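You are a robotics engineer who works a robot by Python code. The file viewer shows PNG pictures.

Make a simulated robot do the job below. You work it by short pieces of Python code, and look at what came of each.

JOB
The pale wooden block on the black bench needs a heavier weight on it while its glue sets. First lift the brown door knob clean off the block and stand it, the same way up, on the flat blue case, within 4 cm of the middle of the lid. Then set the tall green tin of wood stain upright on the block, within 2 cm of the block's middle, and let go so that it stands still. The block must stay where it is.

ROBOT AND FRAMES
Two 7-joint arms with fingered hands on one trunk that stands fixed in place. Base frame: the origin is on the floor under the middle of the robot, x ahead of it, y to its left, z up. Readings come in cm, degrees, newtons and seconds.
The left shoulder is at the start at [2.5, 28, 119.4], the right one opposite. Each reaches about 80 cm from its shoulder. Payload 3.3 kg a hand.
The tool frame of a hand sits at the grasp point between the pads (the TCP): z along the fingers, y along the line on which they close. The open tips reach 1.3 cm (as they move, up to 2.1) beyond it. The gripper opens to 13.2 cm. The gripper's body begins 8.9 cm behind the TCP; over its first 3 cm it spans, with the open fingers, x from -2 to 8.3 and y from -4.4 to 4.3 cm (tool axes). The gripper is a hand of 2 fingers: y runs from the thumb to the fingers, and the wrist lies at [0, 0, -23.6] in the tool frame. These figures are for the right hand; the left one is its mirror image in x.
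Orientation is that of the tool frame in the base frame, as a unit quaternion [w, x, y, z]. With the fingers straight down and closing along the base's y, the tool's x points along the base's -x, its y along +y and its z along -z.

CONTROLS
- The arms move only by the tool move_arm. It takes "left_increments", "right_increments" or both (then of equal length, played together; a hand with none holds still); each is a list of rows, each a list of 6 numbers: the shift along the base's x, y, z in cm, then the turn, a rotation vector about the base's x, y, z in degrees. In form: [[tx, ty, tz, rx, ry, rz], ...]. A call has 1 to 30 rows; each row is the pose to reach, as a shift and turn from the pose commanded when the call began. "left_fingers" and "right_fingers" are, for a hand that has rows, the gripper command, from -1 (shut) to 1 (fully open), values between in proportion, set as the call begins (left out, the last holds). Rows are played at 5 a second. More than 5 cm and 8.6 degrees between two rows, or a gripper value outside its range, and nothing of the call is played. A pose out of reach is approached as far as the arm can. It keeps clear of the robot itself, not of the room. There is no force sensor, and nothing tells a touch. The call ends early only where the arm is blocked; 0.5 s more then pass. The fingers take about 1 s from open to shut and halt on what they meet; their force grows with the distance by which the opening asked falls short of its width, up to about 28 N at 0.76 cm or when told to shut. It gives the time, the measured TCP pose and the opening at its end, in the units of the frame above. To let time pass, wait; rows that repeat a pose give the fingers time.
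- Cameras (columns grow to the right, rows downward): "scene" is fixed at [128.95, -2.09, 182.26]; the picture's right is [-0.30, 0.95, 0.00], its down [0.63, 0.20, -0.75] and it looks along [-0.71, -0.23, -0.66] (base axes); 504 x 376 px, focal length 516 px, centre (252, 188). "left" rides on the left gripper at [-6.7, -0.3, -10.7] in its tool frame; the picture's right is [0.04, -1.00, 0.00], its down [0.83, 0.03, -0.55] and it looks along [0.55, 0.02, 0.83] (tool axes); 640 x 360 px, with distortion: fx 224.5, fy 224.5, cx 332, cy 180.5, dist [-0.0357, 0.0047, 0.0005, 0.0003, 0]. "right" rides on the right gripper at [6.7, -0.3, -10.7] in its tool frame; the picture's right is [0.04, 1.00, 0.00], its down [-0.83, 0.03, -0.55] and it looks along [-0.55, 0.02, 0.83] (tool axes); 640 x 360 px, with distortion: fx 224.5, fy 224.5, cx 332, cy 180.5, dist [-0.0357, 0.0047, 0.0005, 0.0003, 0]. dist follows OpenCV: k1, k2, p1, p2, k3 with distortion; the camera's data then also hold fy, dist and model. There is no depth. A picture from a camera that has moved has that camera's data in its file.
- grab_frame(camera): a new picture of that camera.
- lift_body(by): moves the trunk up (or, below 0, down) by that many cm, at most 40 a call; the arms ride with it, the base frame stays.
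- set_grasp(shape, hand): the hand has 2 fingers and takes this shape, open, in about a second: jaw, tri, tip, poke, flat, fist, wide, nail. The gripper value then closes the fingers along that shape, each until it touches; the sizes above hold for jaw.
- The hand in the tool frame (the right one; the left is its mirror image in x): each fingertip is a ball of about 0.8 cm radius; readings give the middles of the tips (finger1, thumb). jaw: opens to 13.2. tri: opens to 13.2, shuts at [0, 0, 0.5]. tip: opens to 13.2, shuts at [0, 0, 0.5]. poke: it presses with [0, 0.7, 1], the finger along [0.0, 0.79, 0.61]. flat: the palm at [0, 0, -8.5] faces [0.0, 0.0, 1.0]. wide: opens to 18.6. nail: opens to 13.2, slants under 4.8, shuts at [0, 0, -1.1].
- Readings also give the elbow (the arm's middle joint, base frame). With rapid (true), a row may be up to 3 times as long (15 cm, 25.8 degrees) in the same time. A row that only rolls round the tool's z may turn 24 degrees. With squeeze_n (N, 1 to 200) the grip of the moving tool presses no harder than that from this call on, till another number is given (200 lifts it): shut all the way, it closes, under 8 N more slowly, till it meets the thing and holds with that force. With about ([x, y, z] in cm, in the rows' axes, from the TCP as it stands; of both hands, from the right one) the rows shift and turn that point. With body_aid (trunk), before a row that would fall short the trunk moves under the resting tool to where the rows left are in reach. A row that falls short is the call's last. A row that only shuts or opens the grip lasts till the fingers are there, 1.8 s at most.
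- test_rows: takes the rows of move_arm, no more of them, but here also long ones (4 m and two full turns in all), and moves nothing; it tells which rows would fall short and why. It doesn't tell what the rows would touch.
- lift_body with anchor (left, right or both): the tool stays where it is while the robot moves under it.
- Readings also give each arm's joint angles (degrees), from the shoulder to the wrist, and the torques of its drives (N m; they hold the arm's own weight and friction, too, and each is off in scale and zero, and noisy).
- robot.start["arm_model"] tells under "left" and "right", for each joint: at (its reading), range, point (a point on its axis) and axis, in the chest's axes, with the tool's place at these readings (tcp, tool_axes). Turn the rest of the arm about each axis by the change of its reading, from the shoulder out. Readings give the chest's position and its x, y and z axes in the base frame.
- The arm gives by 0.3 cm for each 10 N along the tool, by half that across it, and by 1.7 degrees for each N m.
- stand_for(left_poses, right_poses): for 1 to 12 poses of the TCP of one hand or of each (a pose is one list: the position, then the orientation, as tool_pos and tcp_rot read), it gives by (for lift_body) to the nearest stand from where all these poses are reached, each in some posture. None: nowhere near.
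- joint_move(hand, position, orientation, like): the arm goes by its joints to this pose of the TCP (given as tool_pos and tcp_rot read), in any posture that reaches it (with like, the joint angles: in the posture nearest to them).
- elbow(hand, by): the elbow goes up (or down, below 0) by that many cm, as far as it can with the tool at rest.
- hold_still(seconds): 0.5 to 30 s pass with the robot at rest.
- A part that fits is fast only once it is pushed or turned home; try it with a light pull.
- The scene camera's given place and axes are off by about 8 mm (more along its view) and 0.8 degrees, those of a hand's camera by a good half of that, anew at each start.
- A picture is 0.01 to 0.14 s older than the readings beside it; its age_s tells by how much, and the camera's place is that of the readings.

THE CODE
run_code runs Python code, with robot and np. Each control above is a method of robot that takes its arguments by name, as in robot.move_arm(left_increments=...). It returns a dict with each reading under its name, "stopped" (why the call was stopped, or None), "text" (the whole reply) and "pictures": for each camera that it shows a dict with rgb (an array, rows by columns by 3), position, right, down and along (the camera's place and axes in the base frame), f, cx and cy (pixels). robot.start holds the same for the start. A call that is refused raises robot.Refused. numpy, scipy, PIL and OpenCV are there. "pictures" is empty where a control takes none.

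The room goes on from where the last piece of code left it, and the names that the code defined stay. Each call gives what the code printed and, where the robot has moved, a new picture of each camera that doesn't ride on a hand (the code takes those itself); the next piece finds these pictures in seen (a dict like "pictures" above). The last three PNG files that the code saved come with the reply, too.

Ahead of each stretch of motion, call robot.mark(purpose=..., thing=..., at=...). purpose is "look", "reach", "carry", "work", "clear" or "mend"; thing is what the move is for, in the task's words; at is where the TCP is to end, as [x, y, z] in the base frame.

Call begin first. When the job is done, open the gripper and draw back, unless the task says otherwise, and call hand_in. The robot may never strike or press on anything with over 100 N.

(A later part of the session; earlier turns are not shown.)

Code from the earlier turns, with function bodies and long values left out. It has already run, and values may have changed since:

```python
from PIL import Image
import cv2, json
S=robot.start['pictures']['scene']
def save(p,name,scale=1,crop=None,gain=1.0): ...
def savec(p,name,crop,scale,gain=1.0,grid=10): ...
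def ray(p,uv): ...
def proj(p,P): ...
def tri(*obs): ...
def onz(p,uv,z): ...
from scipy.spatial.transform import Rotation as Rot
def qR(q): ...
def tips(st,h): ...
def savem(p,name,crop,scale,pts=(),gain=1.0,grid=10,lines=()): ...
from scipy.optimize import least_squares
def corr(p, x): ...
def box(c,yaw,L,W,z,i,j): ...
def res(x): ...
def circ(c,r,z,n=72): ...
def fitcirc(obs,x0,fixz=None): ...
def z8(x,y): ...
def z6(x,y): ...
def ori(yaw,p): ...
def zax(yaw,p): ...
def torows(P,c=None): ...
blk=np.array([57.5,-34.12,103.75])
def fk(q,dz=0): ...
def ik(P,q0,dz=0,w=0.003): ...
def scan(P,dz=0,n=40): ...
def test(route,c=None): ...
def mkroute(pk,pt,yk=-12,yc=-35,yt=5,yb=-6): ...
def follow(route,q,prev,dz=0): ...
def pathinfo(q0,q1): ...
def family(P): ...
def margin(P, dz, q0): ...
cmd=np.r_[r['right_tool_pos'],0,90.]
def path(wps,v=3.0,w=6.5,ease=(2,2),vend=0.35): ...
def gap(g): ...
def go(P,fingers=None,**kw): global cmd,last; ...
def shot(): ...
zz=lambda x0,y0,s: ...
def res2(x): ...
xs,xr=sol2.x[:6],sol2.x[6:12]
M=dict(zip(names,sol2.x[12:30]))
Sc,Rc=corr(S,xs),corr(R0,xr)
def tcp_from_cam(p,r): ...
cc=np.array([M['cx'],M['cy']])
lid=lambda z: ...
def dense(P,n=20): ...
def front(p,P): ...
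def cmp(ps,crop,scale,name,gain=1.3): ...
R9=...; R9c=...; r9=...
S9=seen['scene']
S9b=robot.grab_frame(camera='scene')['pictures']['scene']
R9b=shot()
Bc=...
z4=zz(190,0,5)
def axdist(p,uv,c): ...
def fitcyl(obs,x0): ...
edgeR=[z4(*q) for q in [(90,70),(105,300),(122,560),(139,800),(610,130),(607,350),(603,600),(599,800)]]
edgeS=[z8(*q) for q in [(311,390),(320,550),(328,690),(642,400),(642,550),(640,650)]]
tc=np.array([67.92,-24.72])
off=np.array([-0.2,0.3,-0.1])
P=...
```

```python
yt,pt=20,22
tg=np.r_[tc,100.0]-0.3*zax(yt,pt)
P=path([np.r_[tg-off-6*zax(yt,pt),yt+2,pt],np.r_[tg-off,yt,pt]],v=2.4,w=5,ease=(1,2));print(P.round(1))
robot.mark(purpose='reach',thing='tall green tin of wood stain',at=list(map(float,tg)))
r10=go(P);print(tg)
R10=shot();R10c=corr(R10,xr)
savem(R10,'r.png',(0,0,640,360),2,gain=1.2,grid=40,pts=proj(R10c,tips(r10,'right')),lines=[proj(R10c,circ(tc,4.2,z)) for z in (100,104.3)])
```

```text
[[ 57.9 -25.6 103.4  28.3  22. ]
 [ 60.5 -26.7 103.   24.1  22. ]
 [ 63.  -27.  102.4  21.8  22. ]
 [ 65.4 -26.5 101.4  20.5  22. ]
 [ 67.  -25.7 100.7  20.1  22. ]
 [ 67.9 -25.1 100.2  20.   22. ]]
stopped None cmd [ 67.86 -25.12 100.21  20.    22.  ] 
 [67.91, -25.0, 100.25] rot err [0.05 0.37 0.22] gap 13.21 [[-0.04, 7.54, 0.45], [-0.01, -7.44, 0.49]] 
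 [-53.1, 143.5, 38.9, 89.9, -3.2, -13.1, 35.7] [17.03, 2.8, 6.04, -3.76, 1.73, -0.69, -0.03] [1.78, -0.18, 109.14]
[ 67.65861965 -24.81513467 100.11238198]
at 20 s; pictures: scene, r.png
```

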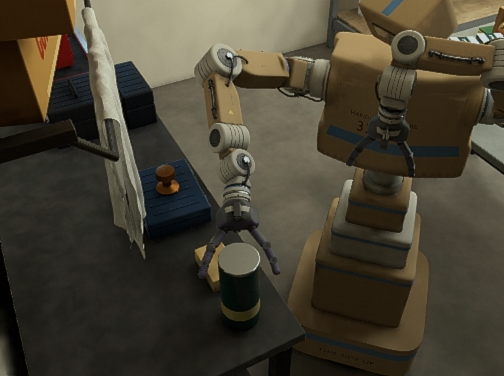

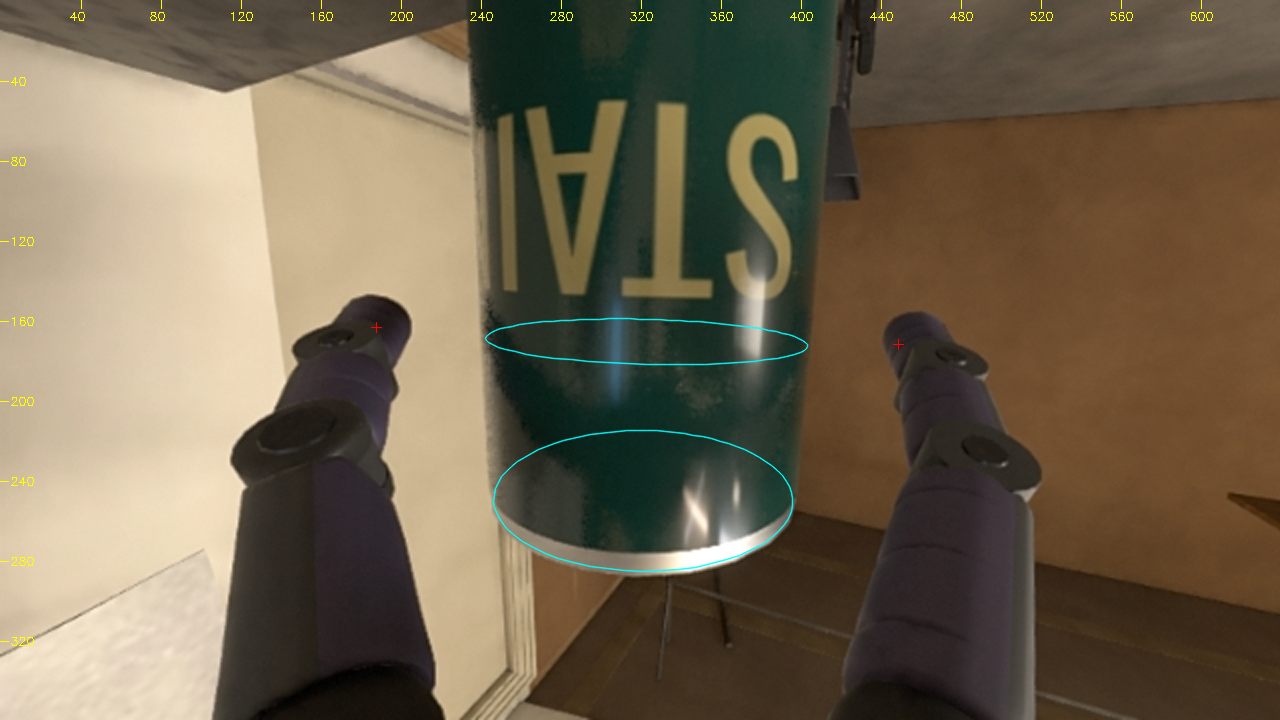

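```python
e10=[(234,20),(238,100),(242,180),(245,230),(418,10),(408,120),(402,200),(399,230)]
print(fitcyl([(R10c,e10),(Sc,edgeS),(R9c,edgeR)],[68,-24.5,4.1]))
h=np.array([np.cos(np.radians(yt)),np.sin(np.radians(yt))])
print('tips beyond axis',(tips(r10,'right').mean(0)[:2]-tc)@h)
robot.mark(purpose='reach',thing='tall green tin of wood stain',at=list(map(float,tg)))
r11=go([cmd+np.r_[-0.2*h,0,0,0]]*5,-1,squeeze_n=200)
R11=shot();save(R11,'r.png',2,gain=1.2)
```

```text
(array([ 67.85, -24.74,   4.23]), array([ 0.06,  0.  , -0.02, -0.05,  0.01, -0.03,  0.03,  0.02, -0.08,  0.01,  0.09, -0.01,  0.02, -0.01,  0.07,  0.01, -0.03, -0.06,  0.  ,  0.01,
       -0.01, -0.04]))
tips beyond axis 0.33889186581618086
stopped None cmd [ 67.67 -25.18 100.21  20.    22.  ] 
 [67.61, -25.08, 100.22] rot err [0.08 0.21 0.23] gap 10.24 [[0.06, 5.72, 0.53], [-0.01, -5.98, 0.42]] 
 [-53.0, 143.2, 38.7, 90.3, -3.1, -13.3, 35.5] [16.7, 2.82, 6.07, -3.93, 1.59, -0.58, -0.05] [1.79, -0.17, 109.14]
at 23 s; pictures: scene, r.png
```

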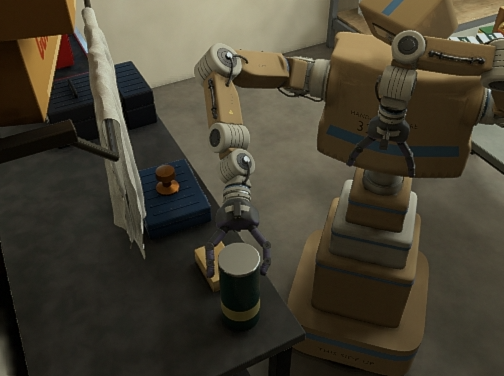

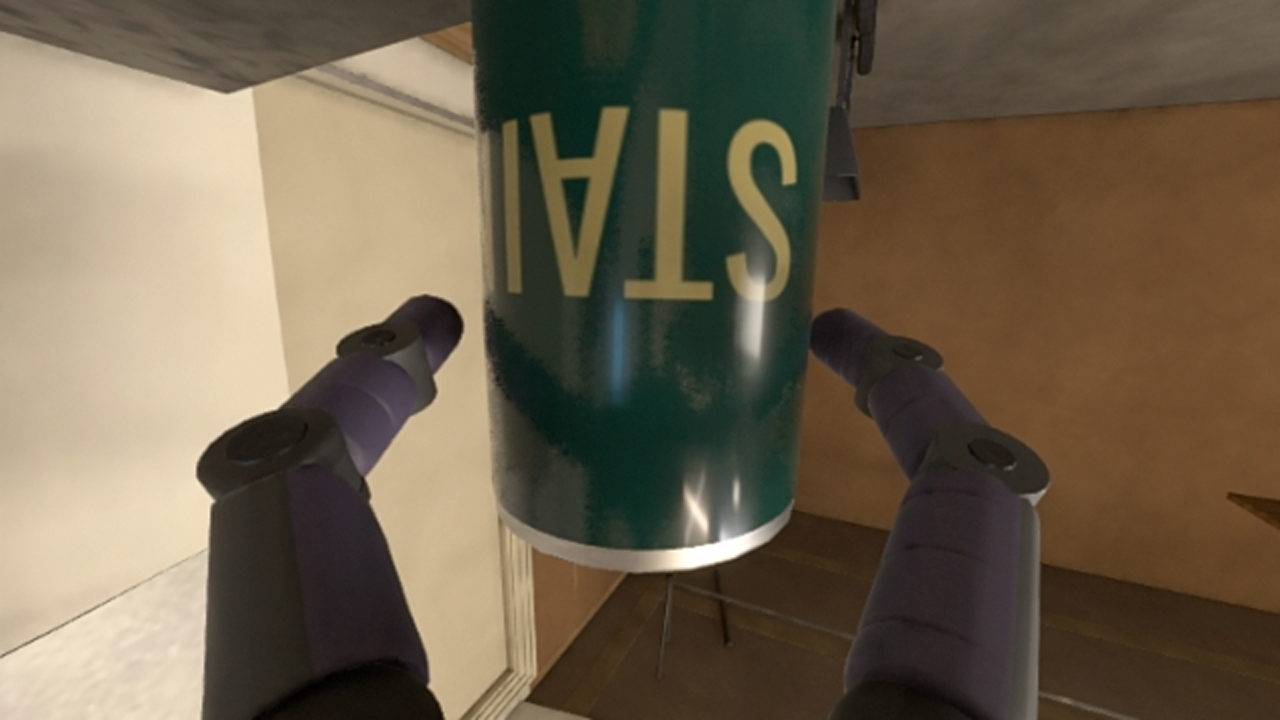

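```python
print(r11['text'])
g=robot.grab_frame(camera='right');print(g['text']);R11b=g['pictures']['right'];save(R11b,'r.png',2,gain=1.2)
```

```text
clock: 21.8
left_tool_pos: [28.34, -1.6, 101.72]
left_tcp_rot: [-0.002, 0.0, 1.0, 0.001]
left_finger_gap: 13.22
left_shape: jaw
left_fingertips: [[0.03, 7.44, 0.55], [0.09, -7.49, 0.53]]
left_joint angles: [141.6, -11.8, -90.4, 83.9, -83.3, 47.5, -81.5]
left_joint torques: [9.08, 5.81, 2.8, -2.88, 0.1, 0.0, 0.0]
left_elbow: [22.26, 19.26, 129.88]
right_tool_pos: [67.61, -25.08, 100.22]
right_tcp_rot: [0.549, -0.145, 0.817, 0.099]
right_finger_gap: 10.24
right_shape: jaw
right_fingertips: [[0.06, 5.72, 0.53], [-0.01, -5.98, 0.42]]
right_joint angles: [-53.0, 143.2, 38.7, 90.3, -3.1, -13.3, 35.5]
right_joint torques: [16.7, 2.82, 6.07, -3.93, 1.59, -0.58, -0.05]
right_elbow: [24.92, -44.33, 120.95]
right joints allow a turn about the tool's z of: [150.0, -210.0]
trunk travel left (down, up): [-37.5, 38.6]
chest position: [1.79, -0.17, 109.14]
chest axes: [[0.9977, 0.0001, -0.0682], [0.0, 1.0, 0.0018], [0.0682, -0.0018, 0.9977]]
taken
at 23 s; pictures: r.png
```

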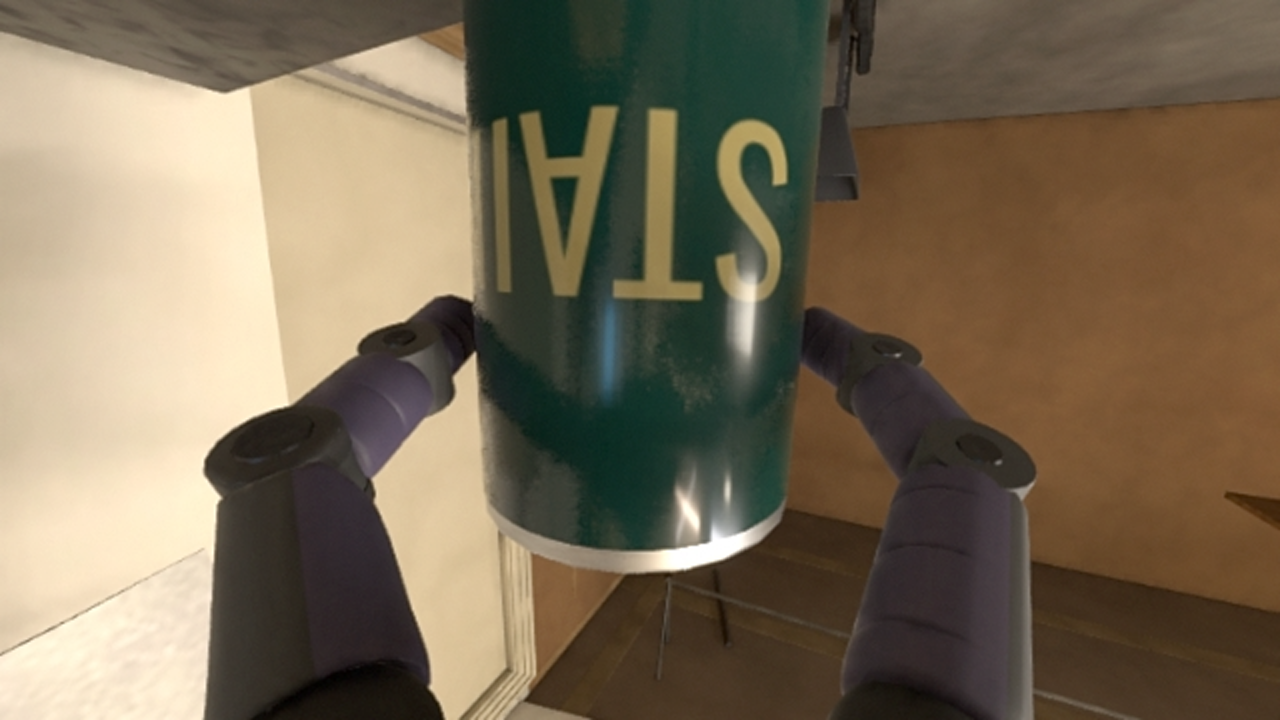

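```python
robot.mark(purpose='carry',thing='tall green tin of wood stain',at=[57.2,-34.3,104.1])
P=path([cmd+[0,0,6.8,0,0]],v=1.9,ease=(2,1));print(P.round(2))
r12=go(P)
R12=shot();S12=robot.grab_frame(camera='scene')['pictures']['scene'];save(R12,'r.png',2,gain=1.2)
savec(S12,'s.png',(180,195,310,340),7,1.7)
```

```text
[[ 67.67 -25.18 100.92  20.    22.  ]
 [ 67.67 -25.18 102.28  20.    22.  ]
 [ 67.67 -25.18 104.29  20.    22.  ]
 [ 67.67 -25.18 106.31  20.    22.  ]
 [ 67.67 -25.18 107.01  20.    22.  ]]
stopped None cmd [ 67.67 -25.18 107.01  20.    22.  ] 
 [67.68, -25.15, 107.08] rot err [0.09 0.54 0.12] gap 7.42 [[-0.03, 4.33, 0.51], [0.05, -4.86, 0.48]] 
 [-46.3, 142.9, 43.5, 88.1, -12.5, -6.5, 37.9] [23.31, 3.39, 10.44, -7.71, 4.41, -2.1, -0.08] [1.77, -0.32, 109.31]
at 24 s; pictures: scene, r.png, s.png
```

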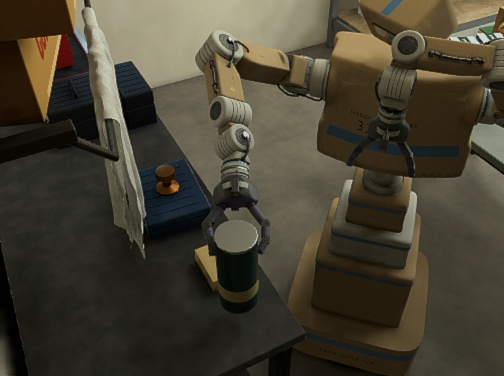

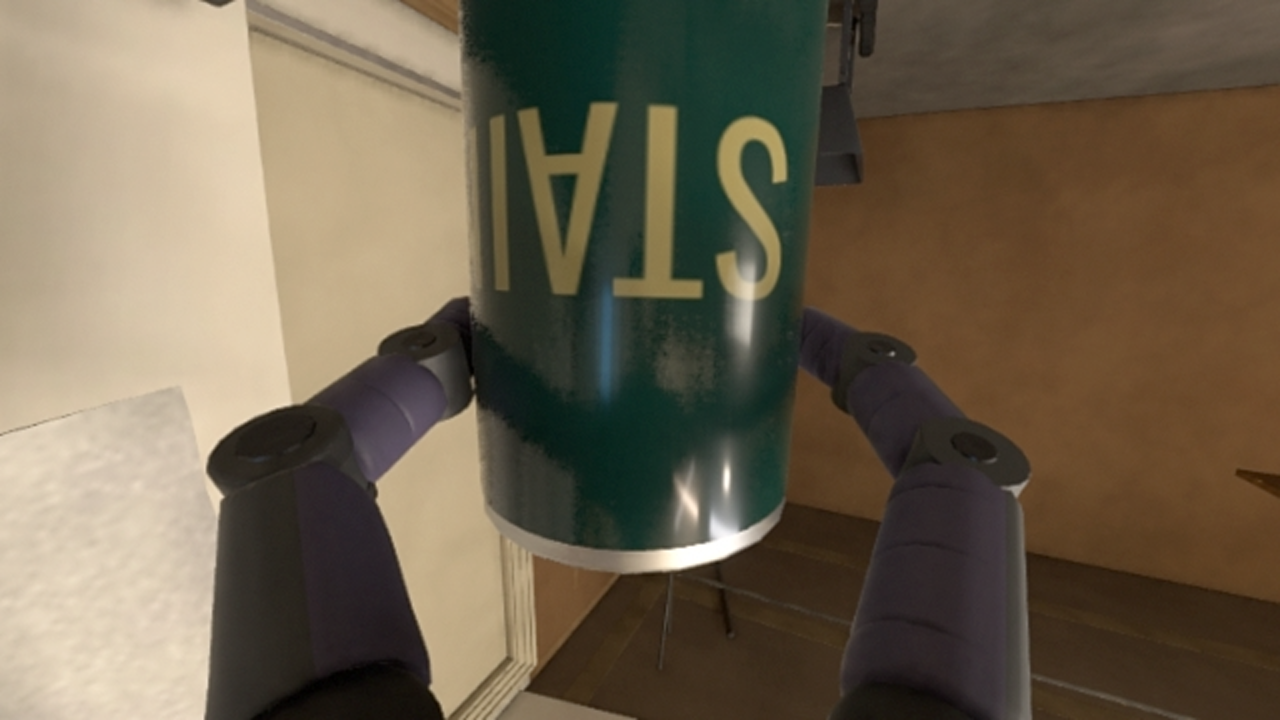

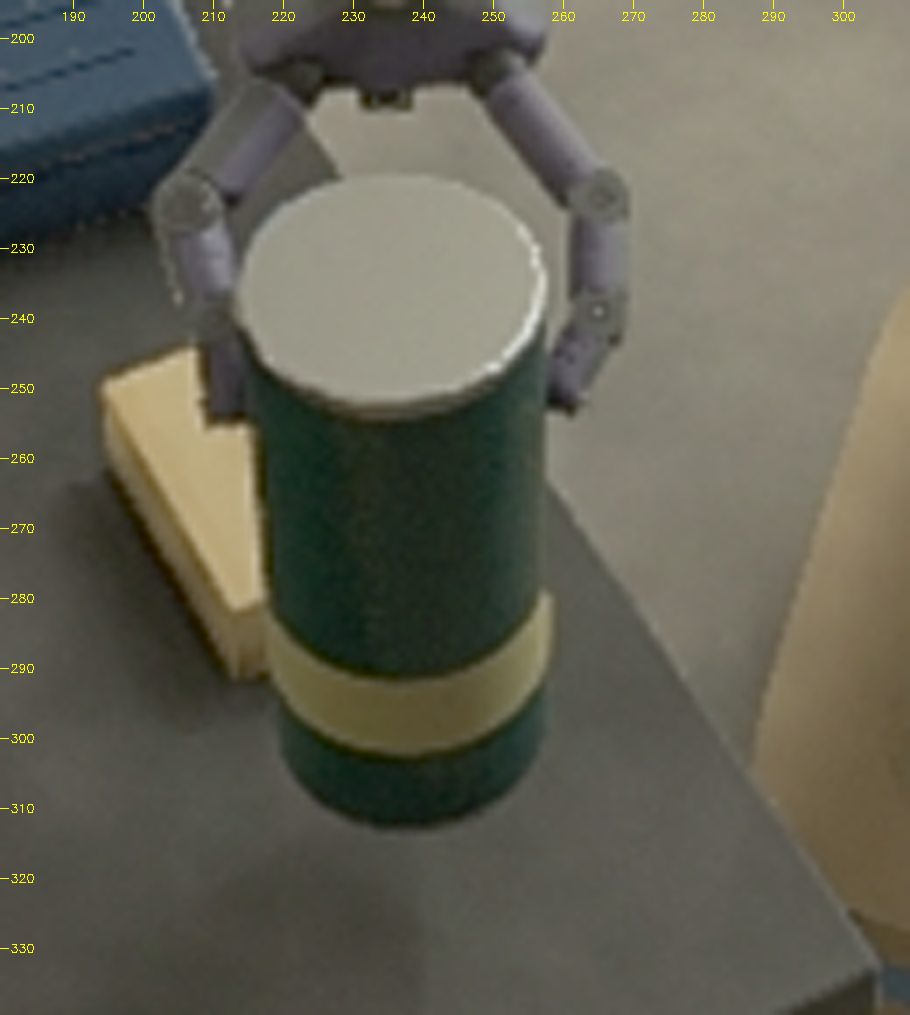

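```python
def edges(p,rows,ul,ur,hw=9):
    im=cv2.GaussianBlur(p['rgb'].astype(float),(0,0),0.8);out=[]
    for v in rows:
        for f in (ul,ur):
            u0=int(f(v));seg=im[v-1:v+2,u0-hw:u0+hw+1].mean(0);g=np.linalg.norm(seg[2:]-seg[:-2],axis=1);i=int(np.argmax(g[1:-1]))+1
            d=0.5*(g[i-1]-g[i+1])/(g[i-1]-2*g[i]+g[i+1]);out.append((u0-hw+1+i+d,v))
    return out
def fitaxis(obs,x0,zref,rad=4.22):
    def f(x):
        a=np.array([x[2],x[3],1.]);a/=np.linalg.norm(a);c=np.array([x[0],x[1],zref]);o=[]
        for p,pp,sg in obs:
            for uv in pp:
                q,d=ray(p,uv);n=np.cross(d,a);n/=np.linalg.norm(n);o.append((abs((c-q)@n)-rad)/sg)
        return o
    s=least_squares(f,x0,loss='soft_l1');return s.x,np.round(s.fun,1)
rows=[70,80,90,100,110,120,130,140,215,225,235,245]
e10=edges(R10,rows,lambda v:233+v*0.055,lambda v:419-v*0.087)
e12=edges(R12,rows,lambda v:230+v*0.05,lambda v:414-v*0.087)
z5=zz(180,195,7)
eS12=[z5(*q) for q in [(250,400),(261,500),(270,600),(279,720),(546,340),(547,480),(548,570),(546,710)]]
R12c=corr(R12,xr)
for nm,obs,zr in (('standing',[(R10c,e10,.03),(Sc,edgeS,.1)],100.2),('held',[(R12c,e12,.03),(Sc,eS12,.1)],107)):
    x,fun=fitaxis(obs,[67.8,-24.8,0,0],zr);print(nm,x[:2].round(2),np.degrees(x[2:]).round(2),fun)
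print('top',fitcirc([(Sc,[z5(*q) for q in [(237,292),(395,173),(548,280),(392,406),(290,377),(497,368),(285,207),(500,205)]])],[66,-25,4],fixz=111.05))
print('bot',fitcirc([(Sc,[z5(*q) for q in [(280,730),(412,830),(545,725),(325,800),(500,800)]])],[66,-25,4],fixz=91.35))
print(tcp_from_cam(R10,r10),tcp_from_cam(R12,r12))
```

```text
standing [ 67.97 -24.67] [-1.63 -1.78] [ 0.7  1.   0.5  1.2 -0.3  1.4 -0.7 -2.5 -1.2 -0.9 -1.4 -0.4 -1.9 -0.1  5.7  0.2  1.1  0.3  1.   0.1  0.2 -0.2 -1.3 -0.2 -0.7  1.2  3.  -0.3 -1.3
 -2.6]
held [ 68.34 -25.11] [-0.8  -1.68] [ 0.8  0.9  0.2  0.8  0.1  1.   7.3 -1.9 -0.9 -0.8 -1.5 -0.4 -1.8 -0.5 -2.2 -0.2  2.1 -0.3  1.4 -0.   0.3 -0.3 -0.9  1.  -2.4 -2.3 -1.7 -0.3  0.6
 -0.4 -1.  -3.1]
top (array([ 68.29, -25.05,   4.19]), array([-0.02,  0.02,  0.04,  0.08, -0.02, -0.07,  0.01, -0.03]))
bot (array([ 68.08, -24.99,   4.07]), array([ 0.03,  0.05, -0.01, -0.07, -0.  ]))
[ 67.65488858 -24.87372577 100.33299522] [ 67.84897669 -25.15501868 107.10184786]
at 24 s; pictures: none, as the robot has not moved
```

```python
yb=12
bc=np.array([M['bx'],M['by']]);rel=Rot.from_euler('z',yb-yt,degrees=True).apply([0.39,0.29,0])[:2]
bt=np.r_[bc-rel,104.2];off=np.array([-0.05,0.15,0.08])
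P=path([np.r_[bt-off+[1.6,1.4,2.6],yb+1,pt],np.r_[bt-off+[0,0,1.3],yb,pt]],v=2.4,ease=(2,3));print(P.round(1));test(list(P)+[np.r_[bt-[0,0,.5],yb,pt]])
robot.mark(purpose='carry',thing='tall green tin of wood stain',at=list(map(float,bt)))
r13=go(P);print(bt)
R13=shot();S13=robot.grab_frame(camera='scene')['pictures']['scene'];cmp([R12,R13],(200,0,440,300),3,'r.png')
savem(S13,'s.png',(170,170,270,305),8,gain=1.7,pts=proj(Sc,Bc),lines=[proj(Sc,circ(bc,4.2,z)) for z in (89.62,109.4)])
```

```text
[[ 66.9 -25.8 107.   19.4  22. ]
 [ 65.6 -27.1 107.   18.2  22. ]
 [ 63.6 -28.8 107.   16.6  22. ]
 [ 61.8 -30.5 106.9  15.2  22. ]
 [ 60.  -32.1 106.8  13.9  22. ]
 [ 58.6 -33.3 106.7  12.9  22. ]
 [ 57.7 -34.1 106.   12.3  22. ]
 [ 57.1 -34.6 105.4  12.   22. ]]
every row is in reach
stopped None cmd [ 57.15 -34.56 105.42  12.    22.  ] 
 [57.24, -34.29, 105.43] rot err [0.28 0.07 0.1 ] gap 7.41 [[-0.03, 4.33, 0.51], [0.05, -4.86, 0.48]] 
 [-29.3, 118.5, 36.6, 116.8, -23.2, -20.1, 33.9] [15.97, 7.29, 11.22, -5.06, 4.56, -2.02, -0.07] [1.74, -0.37, 109.27]
[ 57.09804868 -34.40545696 104.2       ]
at 26 s; pictures: scene, r.png, s.png
```

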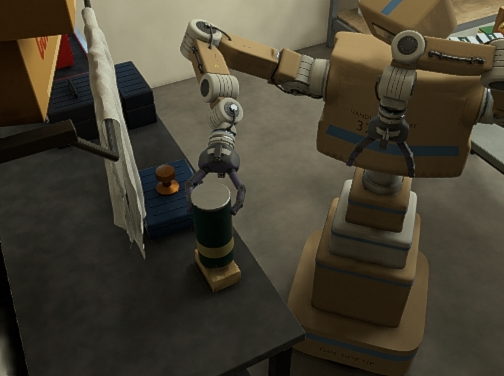

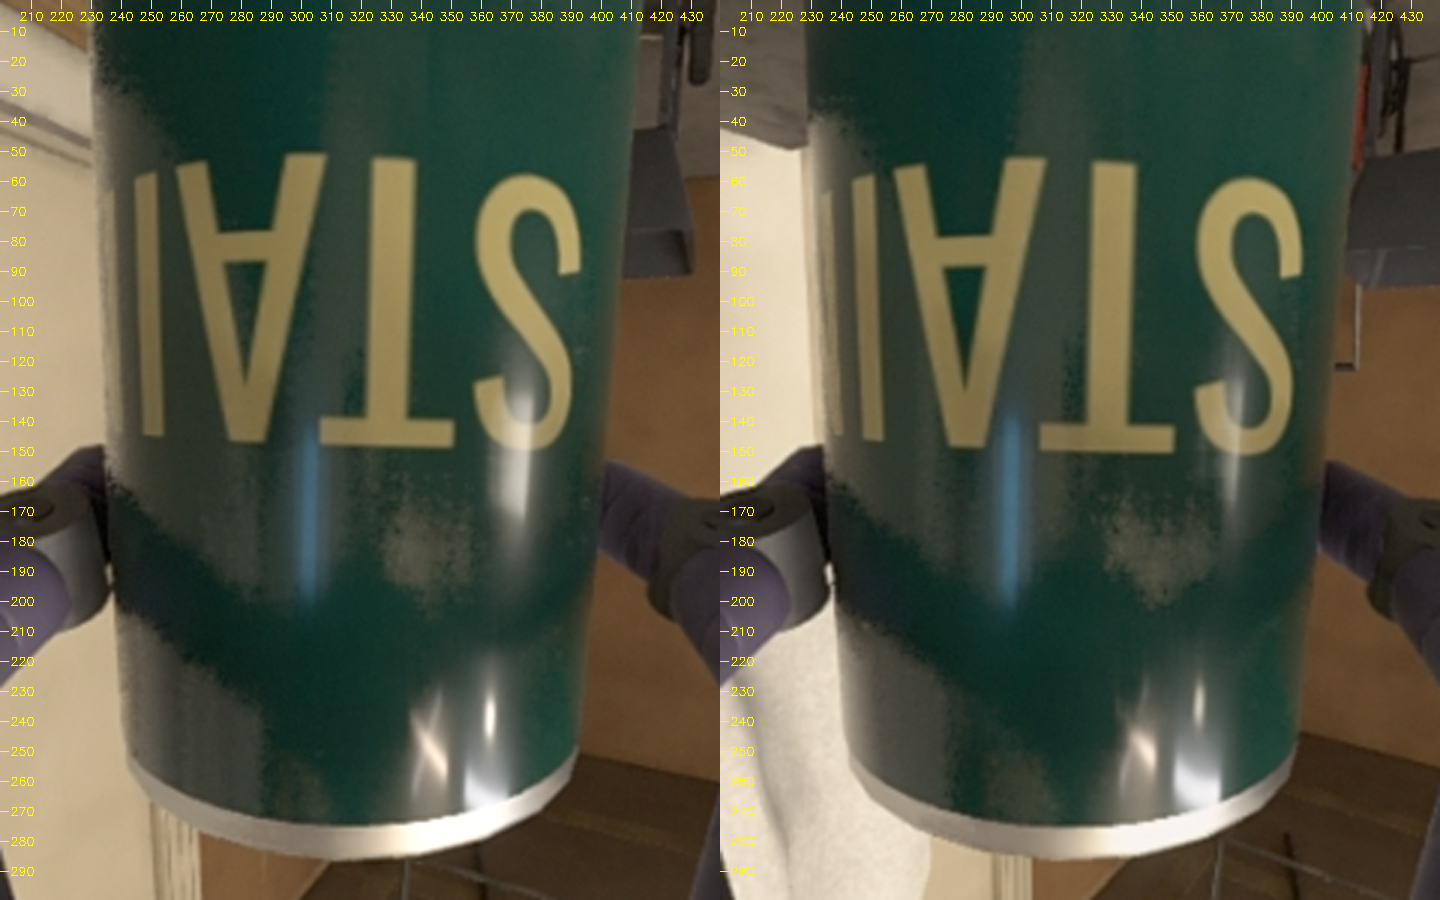

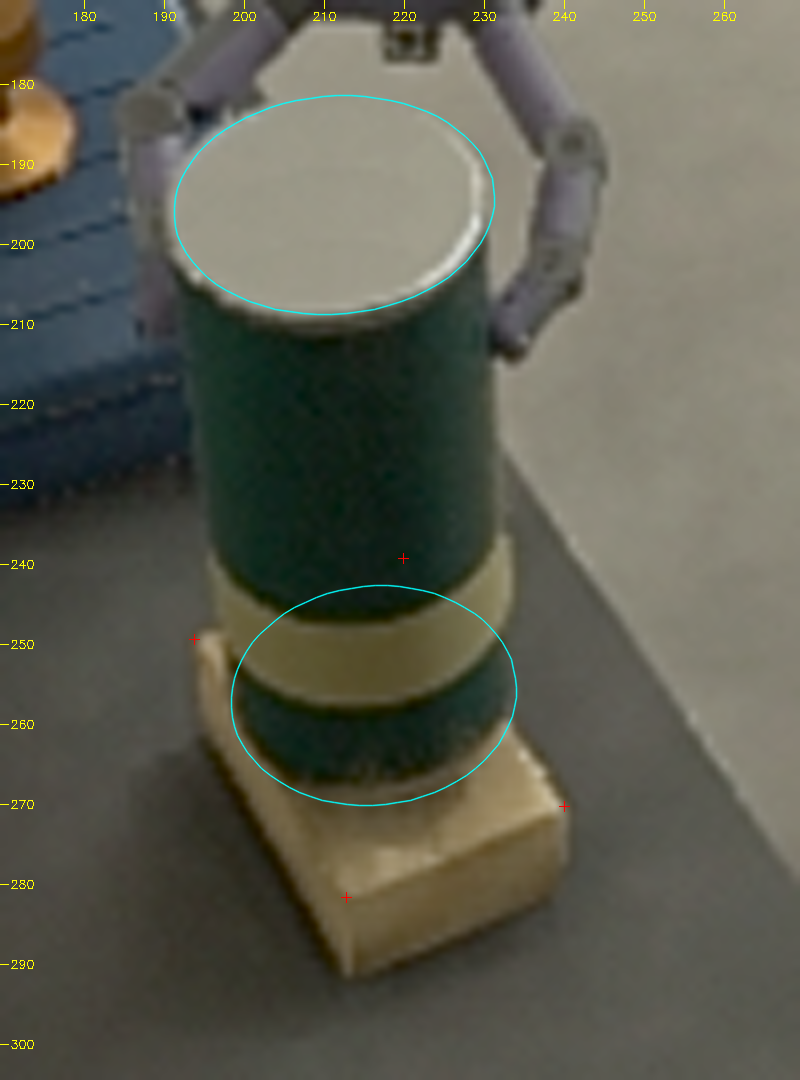

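```python
robot.mark(purpose='carry',thing='tall green tin of wood stain',at=list(map(float,bt)))
P=np.array([cmd+[a,0,-d,0,0] for a,d in ((0.1,0.6),(0.12,1.05),(0.12,1.35),(0.12,1.5))])
r14=go(P)
R14=shot();S14=robot.grab_frame(camera='scene')['pictures']['scene'];cmp([R13,R14],(200,0,440,300),3,'r.png')
savem(S14,'s.png',(170,170,270,305),8,gain=1.7,pts=proj(Sc,Bc),lines=[proj(Sc,circ(bc,4.2,z)) for z in (88.32,108.15)])
```

```text
stopped None cmd [ 57.27 -34.56 103.92  12.    22.  ] 
 [57.39, -34.23, 104.2] rot err [ 0.32 -0.34  0.1 ] gap 7.41 [[-0.03, 4.33, 0.51], [0.05, -4.86, 0.48]] 
 [-31.5, 118.0, 35.9, 117.0, -20.5, -21.5, 32.0] [10.99, 7.15, 7.03, -3.29, 1.82, -0.72, -0.03] [1.73, -0.15, 109.22]
at 27 s; pictures: scene, r.png, s.png
```

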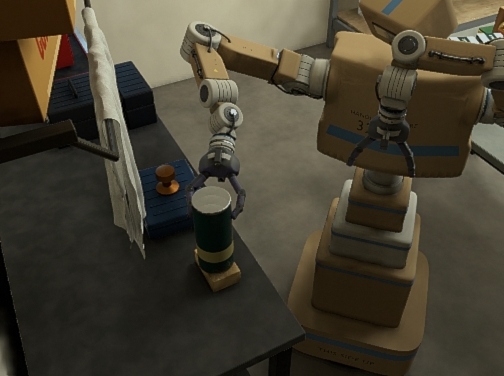

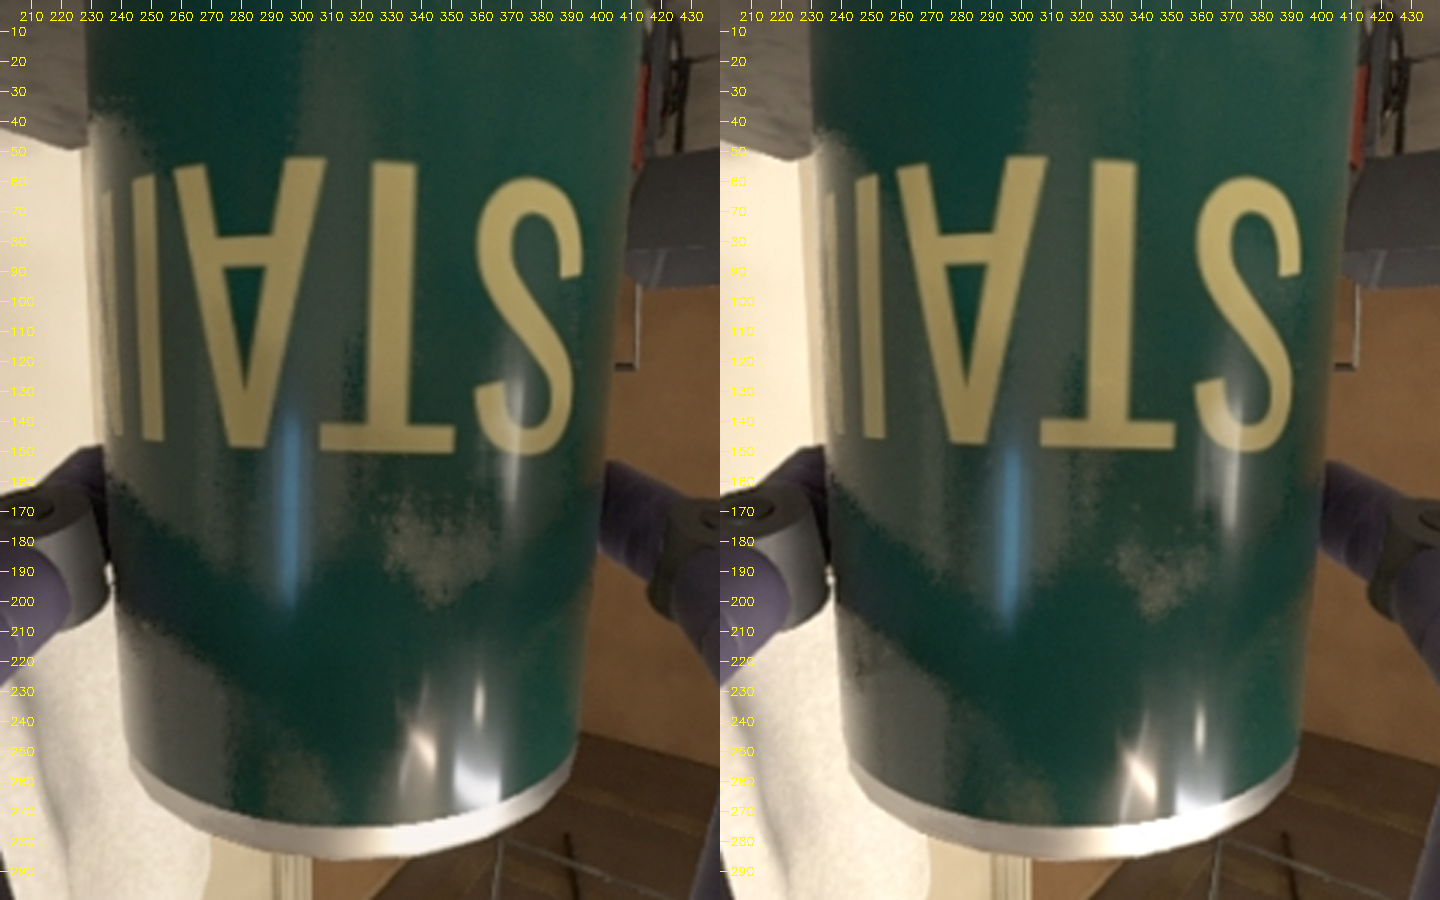

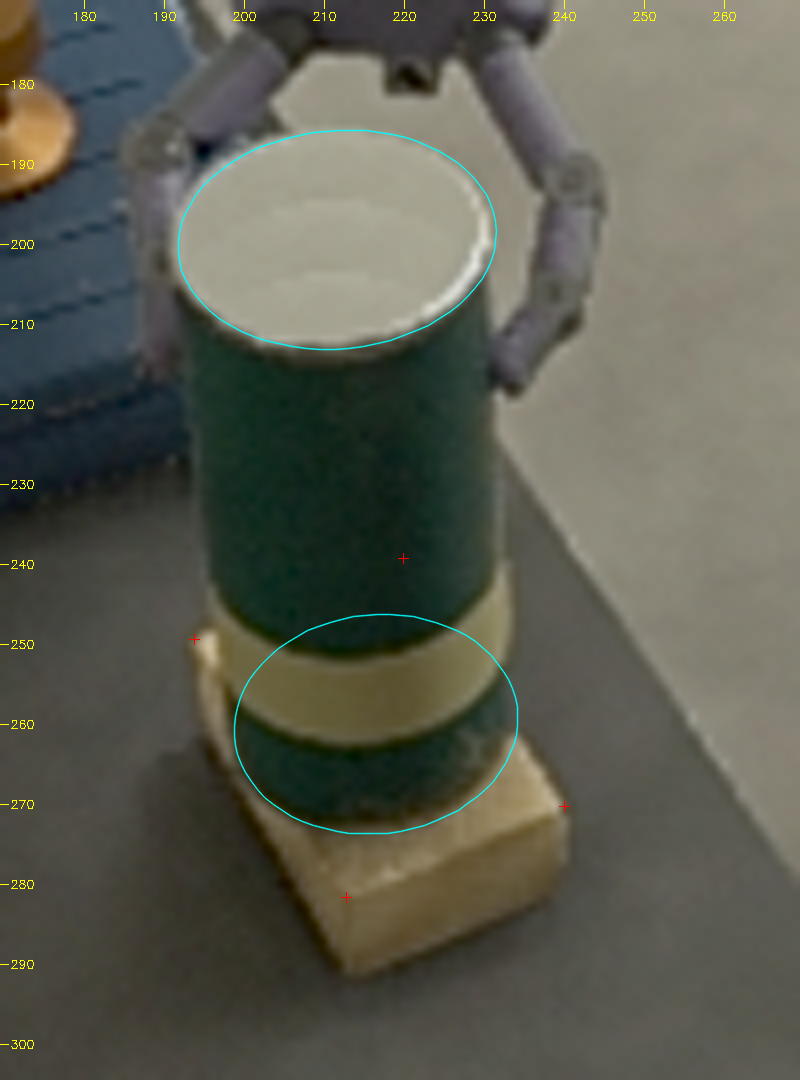

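```python
back=[np.r_[cmd[:3]-6.5*zax(yb,pt),yb,pt+2],np.r_[44,-36.5,110,10,42]]
P=path(back,v=2.8,w=6,ease=(2,2));print(P.round(1));t=test(P)
robot.mark(purpose='clear',thing='tall green tin of wood stain',at=[44,-36.5,110])
r15=go([cmd.copy()],1.0)
if r15['right_finger_gap']>12.5 and 'every row' in t['text']:
    r16=go(P)
R16=shot();S16=robot.grab_frame(camera='scene')['pictures']['scene'];save(R16,'r.png',2,gain=1.2)
savem(S16,'s.png',(120,140,270,305),6,gain=1.7,pts=np.vstack([proj(Sc,Bc),proj(Sc,lid(89.92))]),lines=[proj(Sc,circ(bc,4.2,z)) for z in (88.32,108.15)]+[proj(Sc,circ(cc,4,90.0))])
```

```text
[[ 56.3 -34.8 104.3  12.   22.1]
 [ 54.5 -35.2 105.   12.   22.5]
 [ 51.8 -35.7 106.2  12.   23.7]
 [ 49.2 -36.1 107.4  11.8  26.7]
 [ 46.6 -36.4 108.6  11.1  33.1]
 [ 44.9 -36.5 109.5  10.4  38.8]
 [ 44.  -36.5 110.   10.   42. ]]
every row is in reach
stopped None cmd [ 57.27 -34.56 103.92  12.    22.  ] 
 [57.33, -34.28, 103.95] rot err [0.38 0.02 0.17] gap 13.19 [[0.06, 7.4, 0.5], [0.01, -7.53, 0.49]] 
 [-31.9, 118.0, 35.8, 116.9, -20.2, -21.6, 31.9] [11.17, 7.17, 6.98, -2.72, 1.64, -0.52, -0.05] [1.69, -0.16, 109.21]
stopped None cmd [ 44.  -36.5 110.   10.   42. ] 
 [43.87, -36.27, 110.05] rot err [-0.02  0.12  0.17] gap 13.19 [[0.06, 7.4, 0.5], [0.01, -7.53, 0.49]] 
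 [2.1, 120.2, 37.9, 124.4, -60.4, 11.5, 51.2] [5.81, 8.22, 5.43, -4.83, 0.9, -0.54, -0.02] [1.71, -0.32, 109.2]
at 30 s; pictures: scene, r.png, s.png
```

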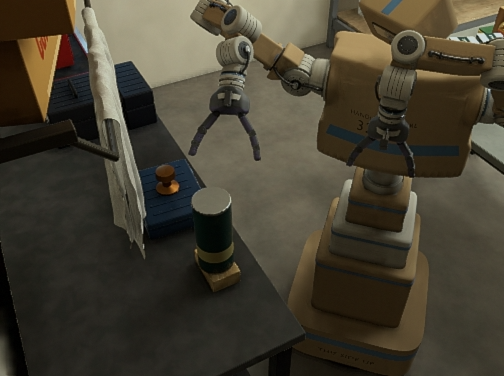

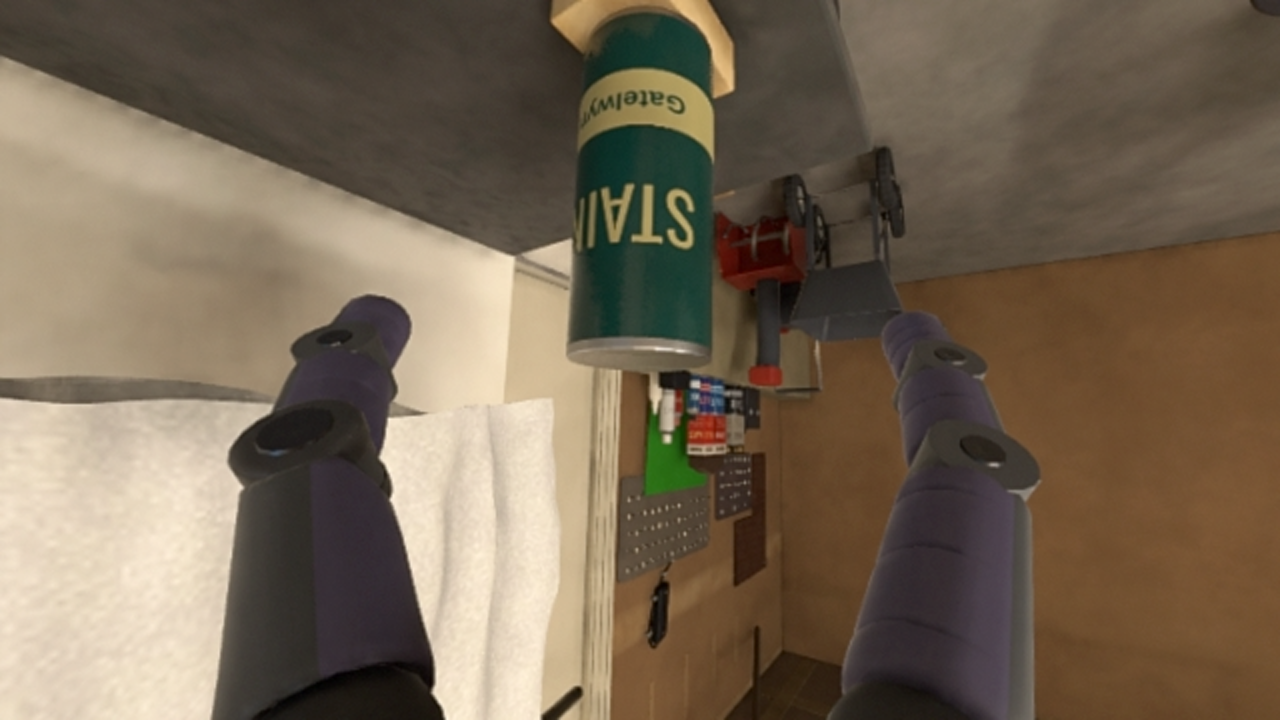

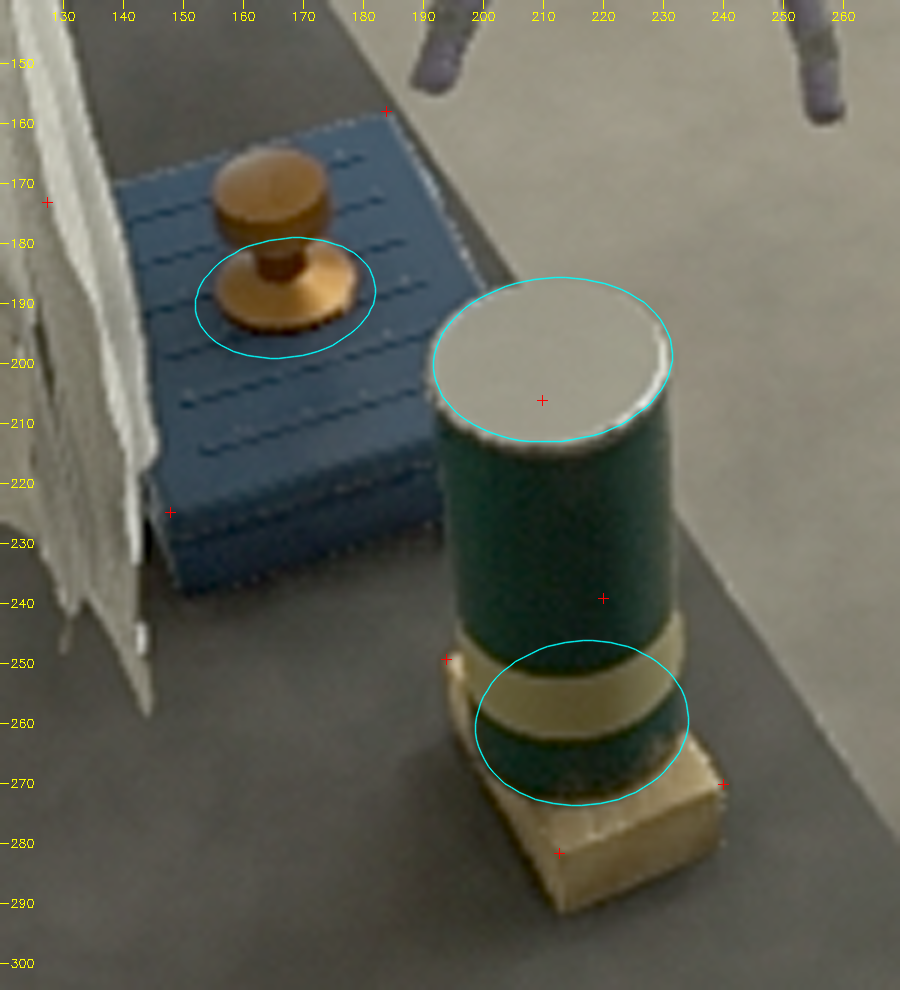

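```python
S17=robot.grab_frame(camera='scene')['pictures']['scene'];R17=shot()
print('change',np.abs(R17['rgb'][0:190,270:370].astype(float)-R16['rgb'][0:190,270:370]).mean(),np.abs(R17['rgb'][0:120,500:600].astype(float)-R16['rgb'][0:120,500:600]).mean())
z7=zz(120,140,6)
x,_=fitcyl([(corr(R17,xr),[(292.5,40),(288,100),(284.5,160),(356,50),(356.5,100),(356,160)]),(Sc,[z7(*q) for q in [(436,450),(450,560),(672,430),(679,560)]])],[57.5,-34,4.2])
print('tin off block middle',np.linalg.norm(x[:2]-bc).round(2),x)
k=onz(Sc,z7(271,184),96.3);print('knob off lid middle',np.linalg.norm(k[:2]-cc).round(2))
Image.fromarray(cv2.resize(np.hstack([(255*(p['rgb'][:,:330]/255.)**(1/1.5)).astype(np.uint8) for p in (S,S17)]),None,fx=2,fy=2)).save('s.png')
```

```text
change 0.9482631578947368 0.9352222222222222
tin off block middle 0.76 [ 58.26 -33.99   4.24]
knob off lid middle 0.33
at 30 s; pictures: s.png
```

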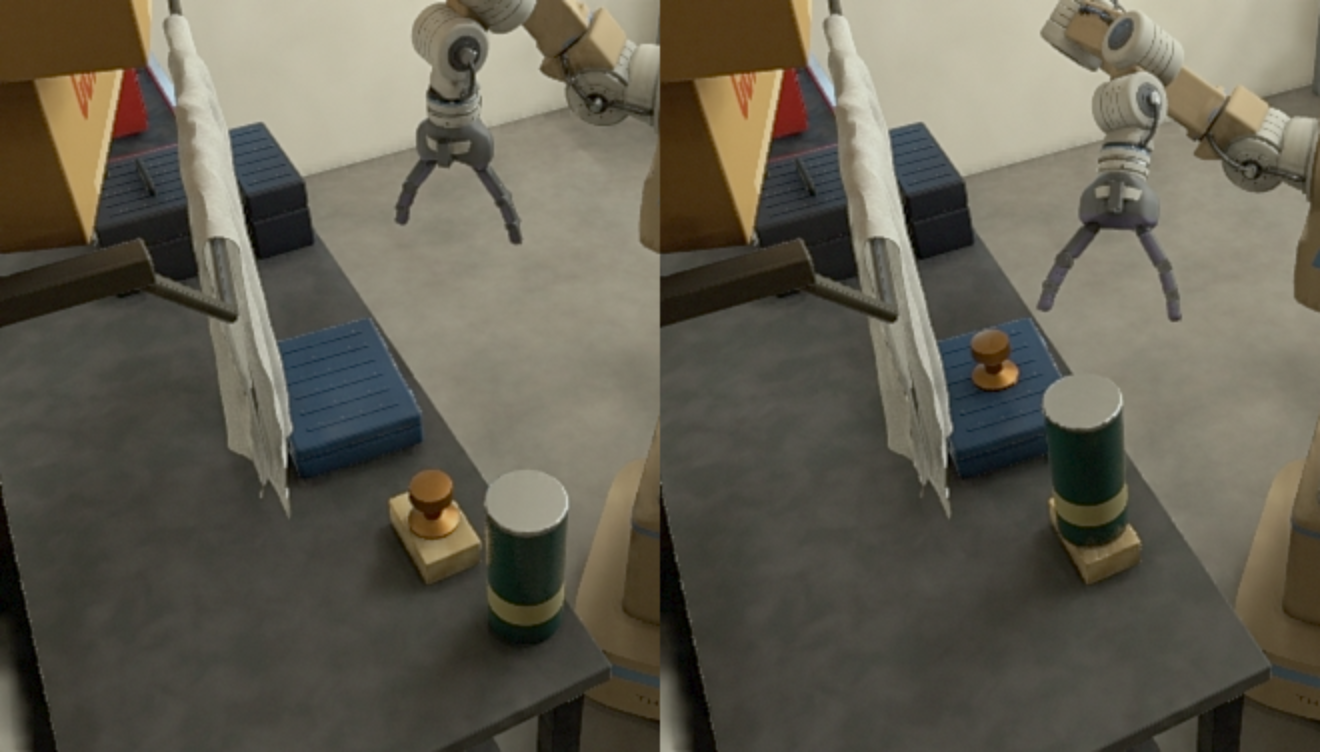

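Request:
hand_in()

```text
Handed in.
```

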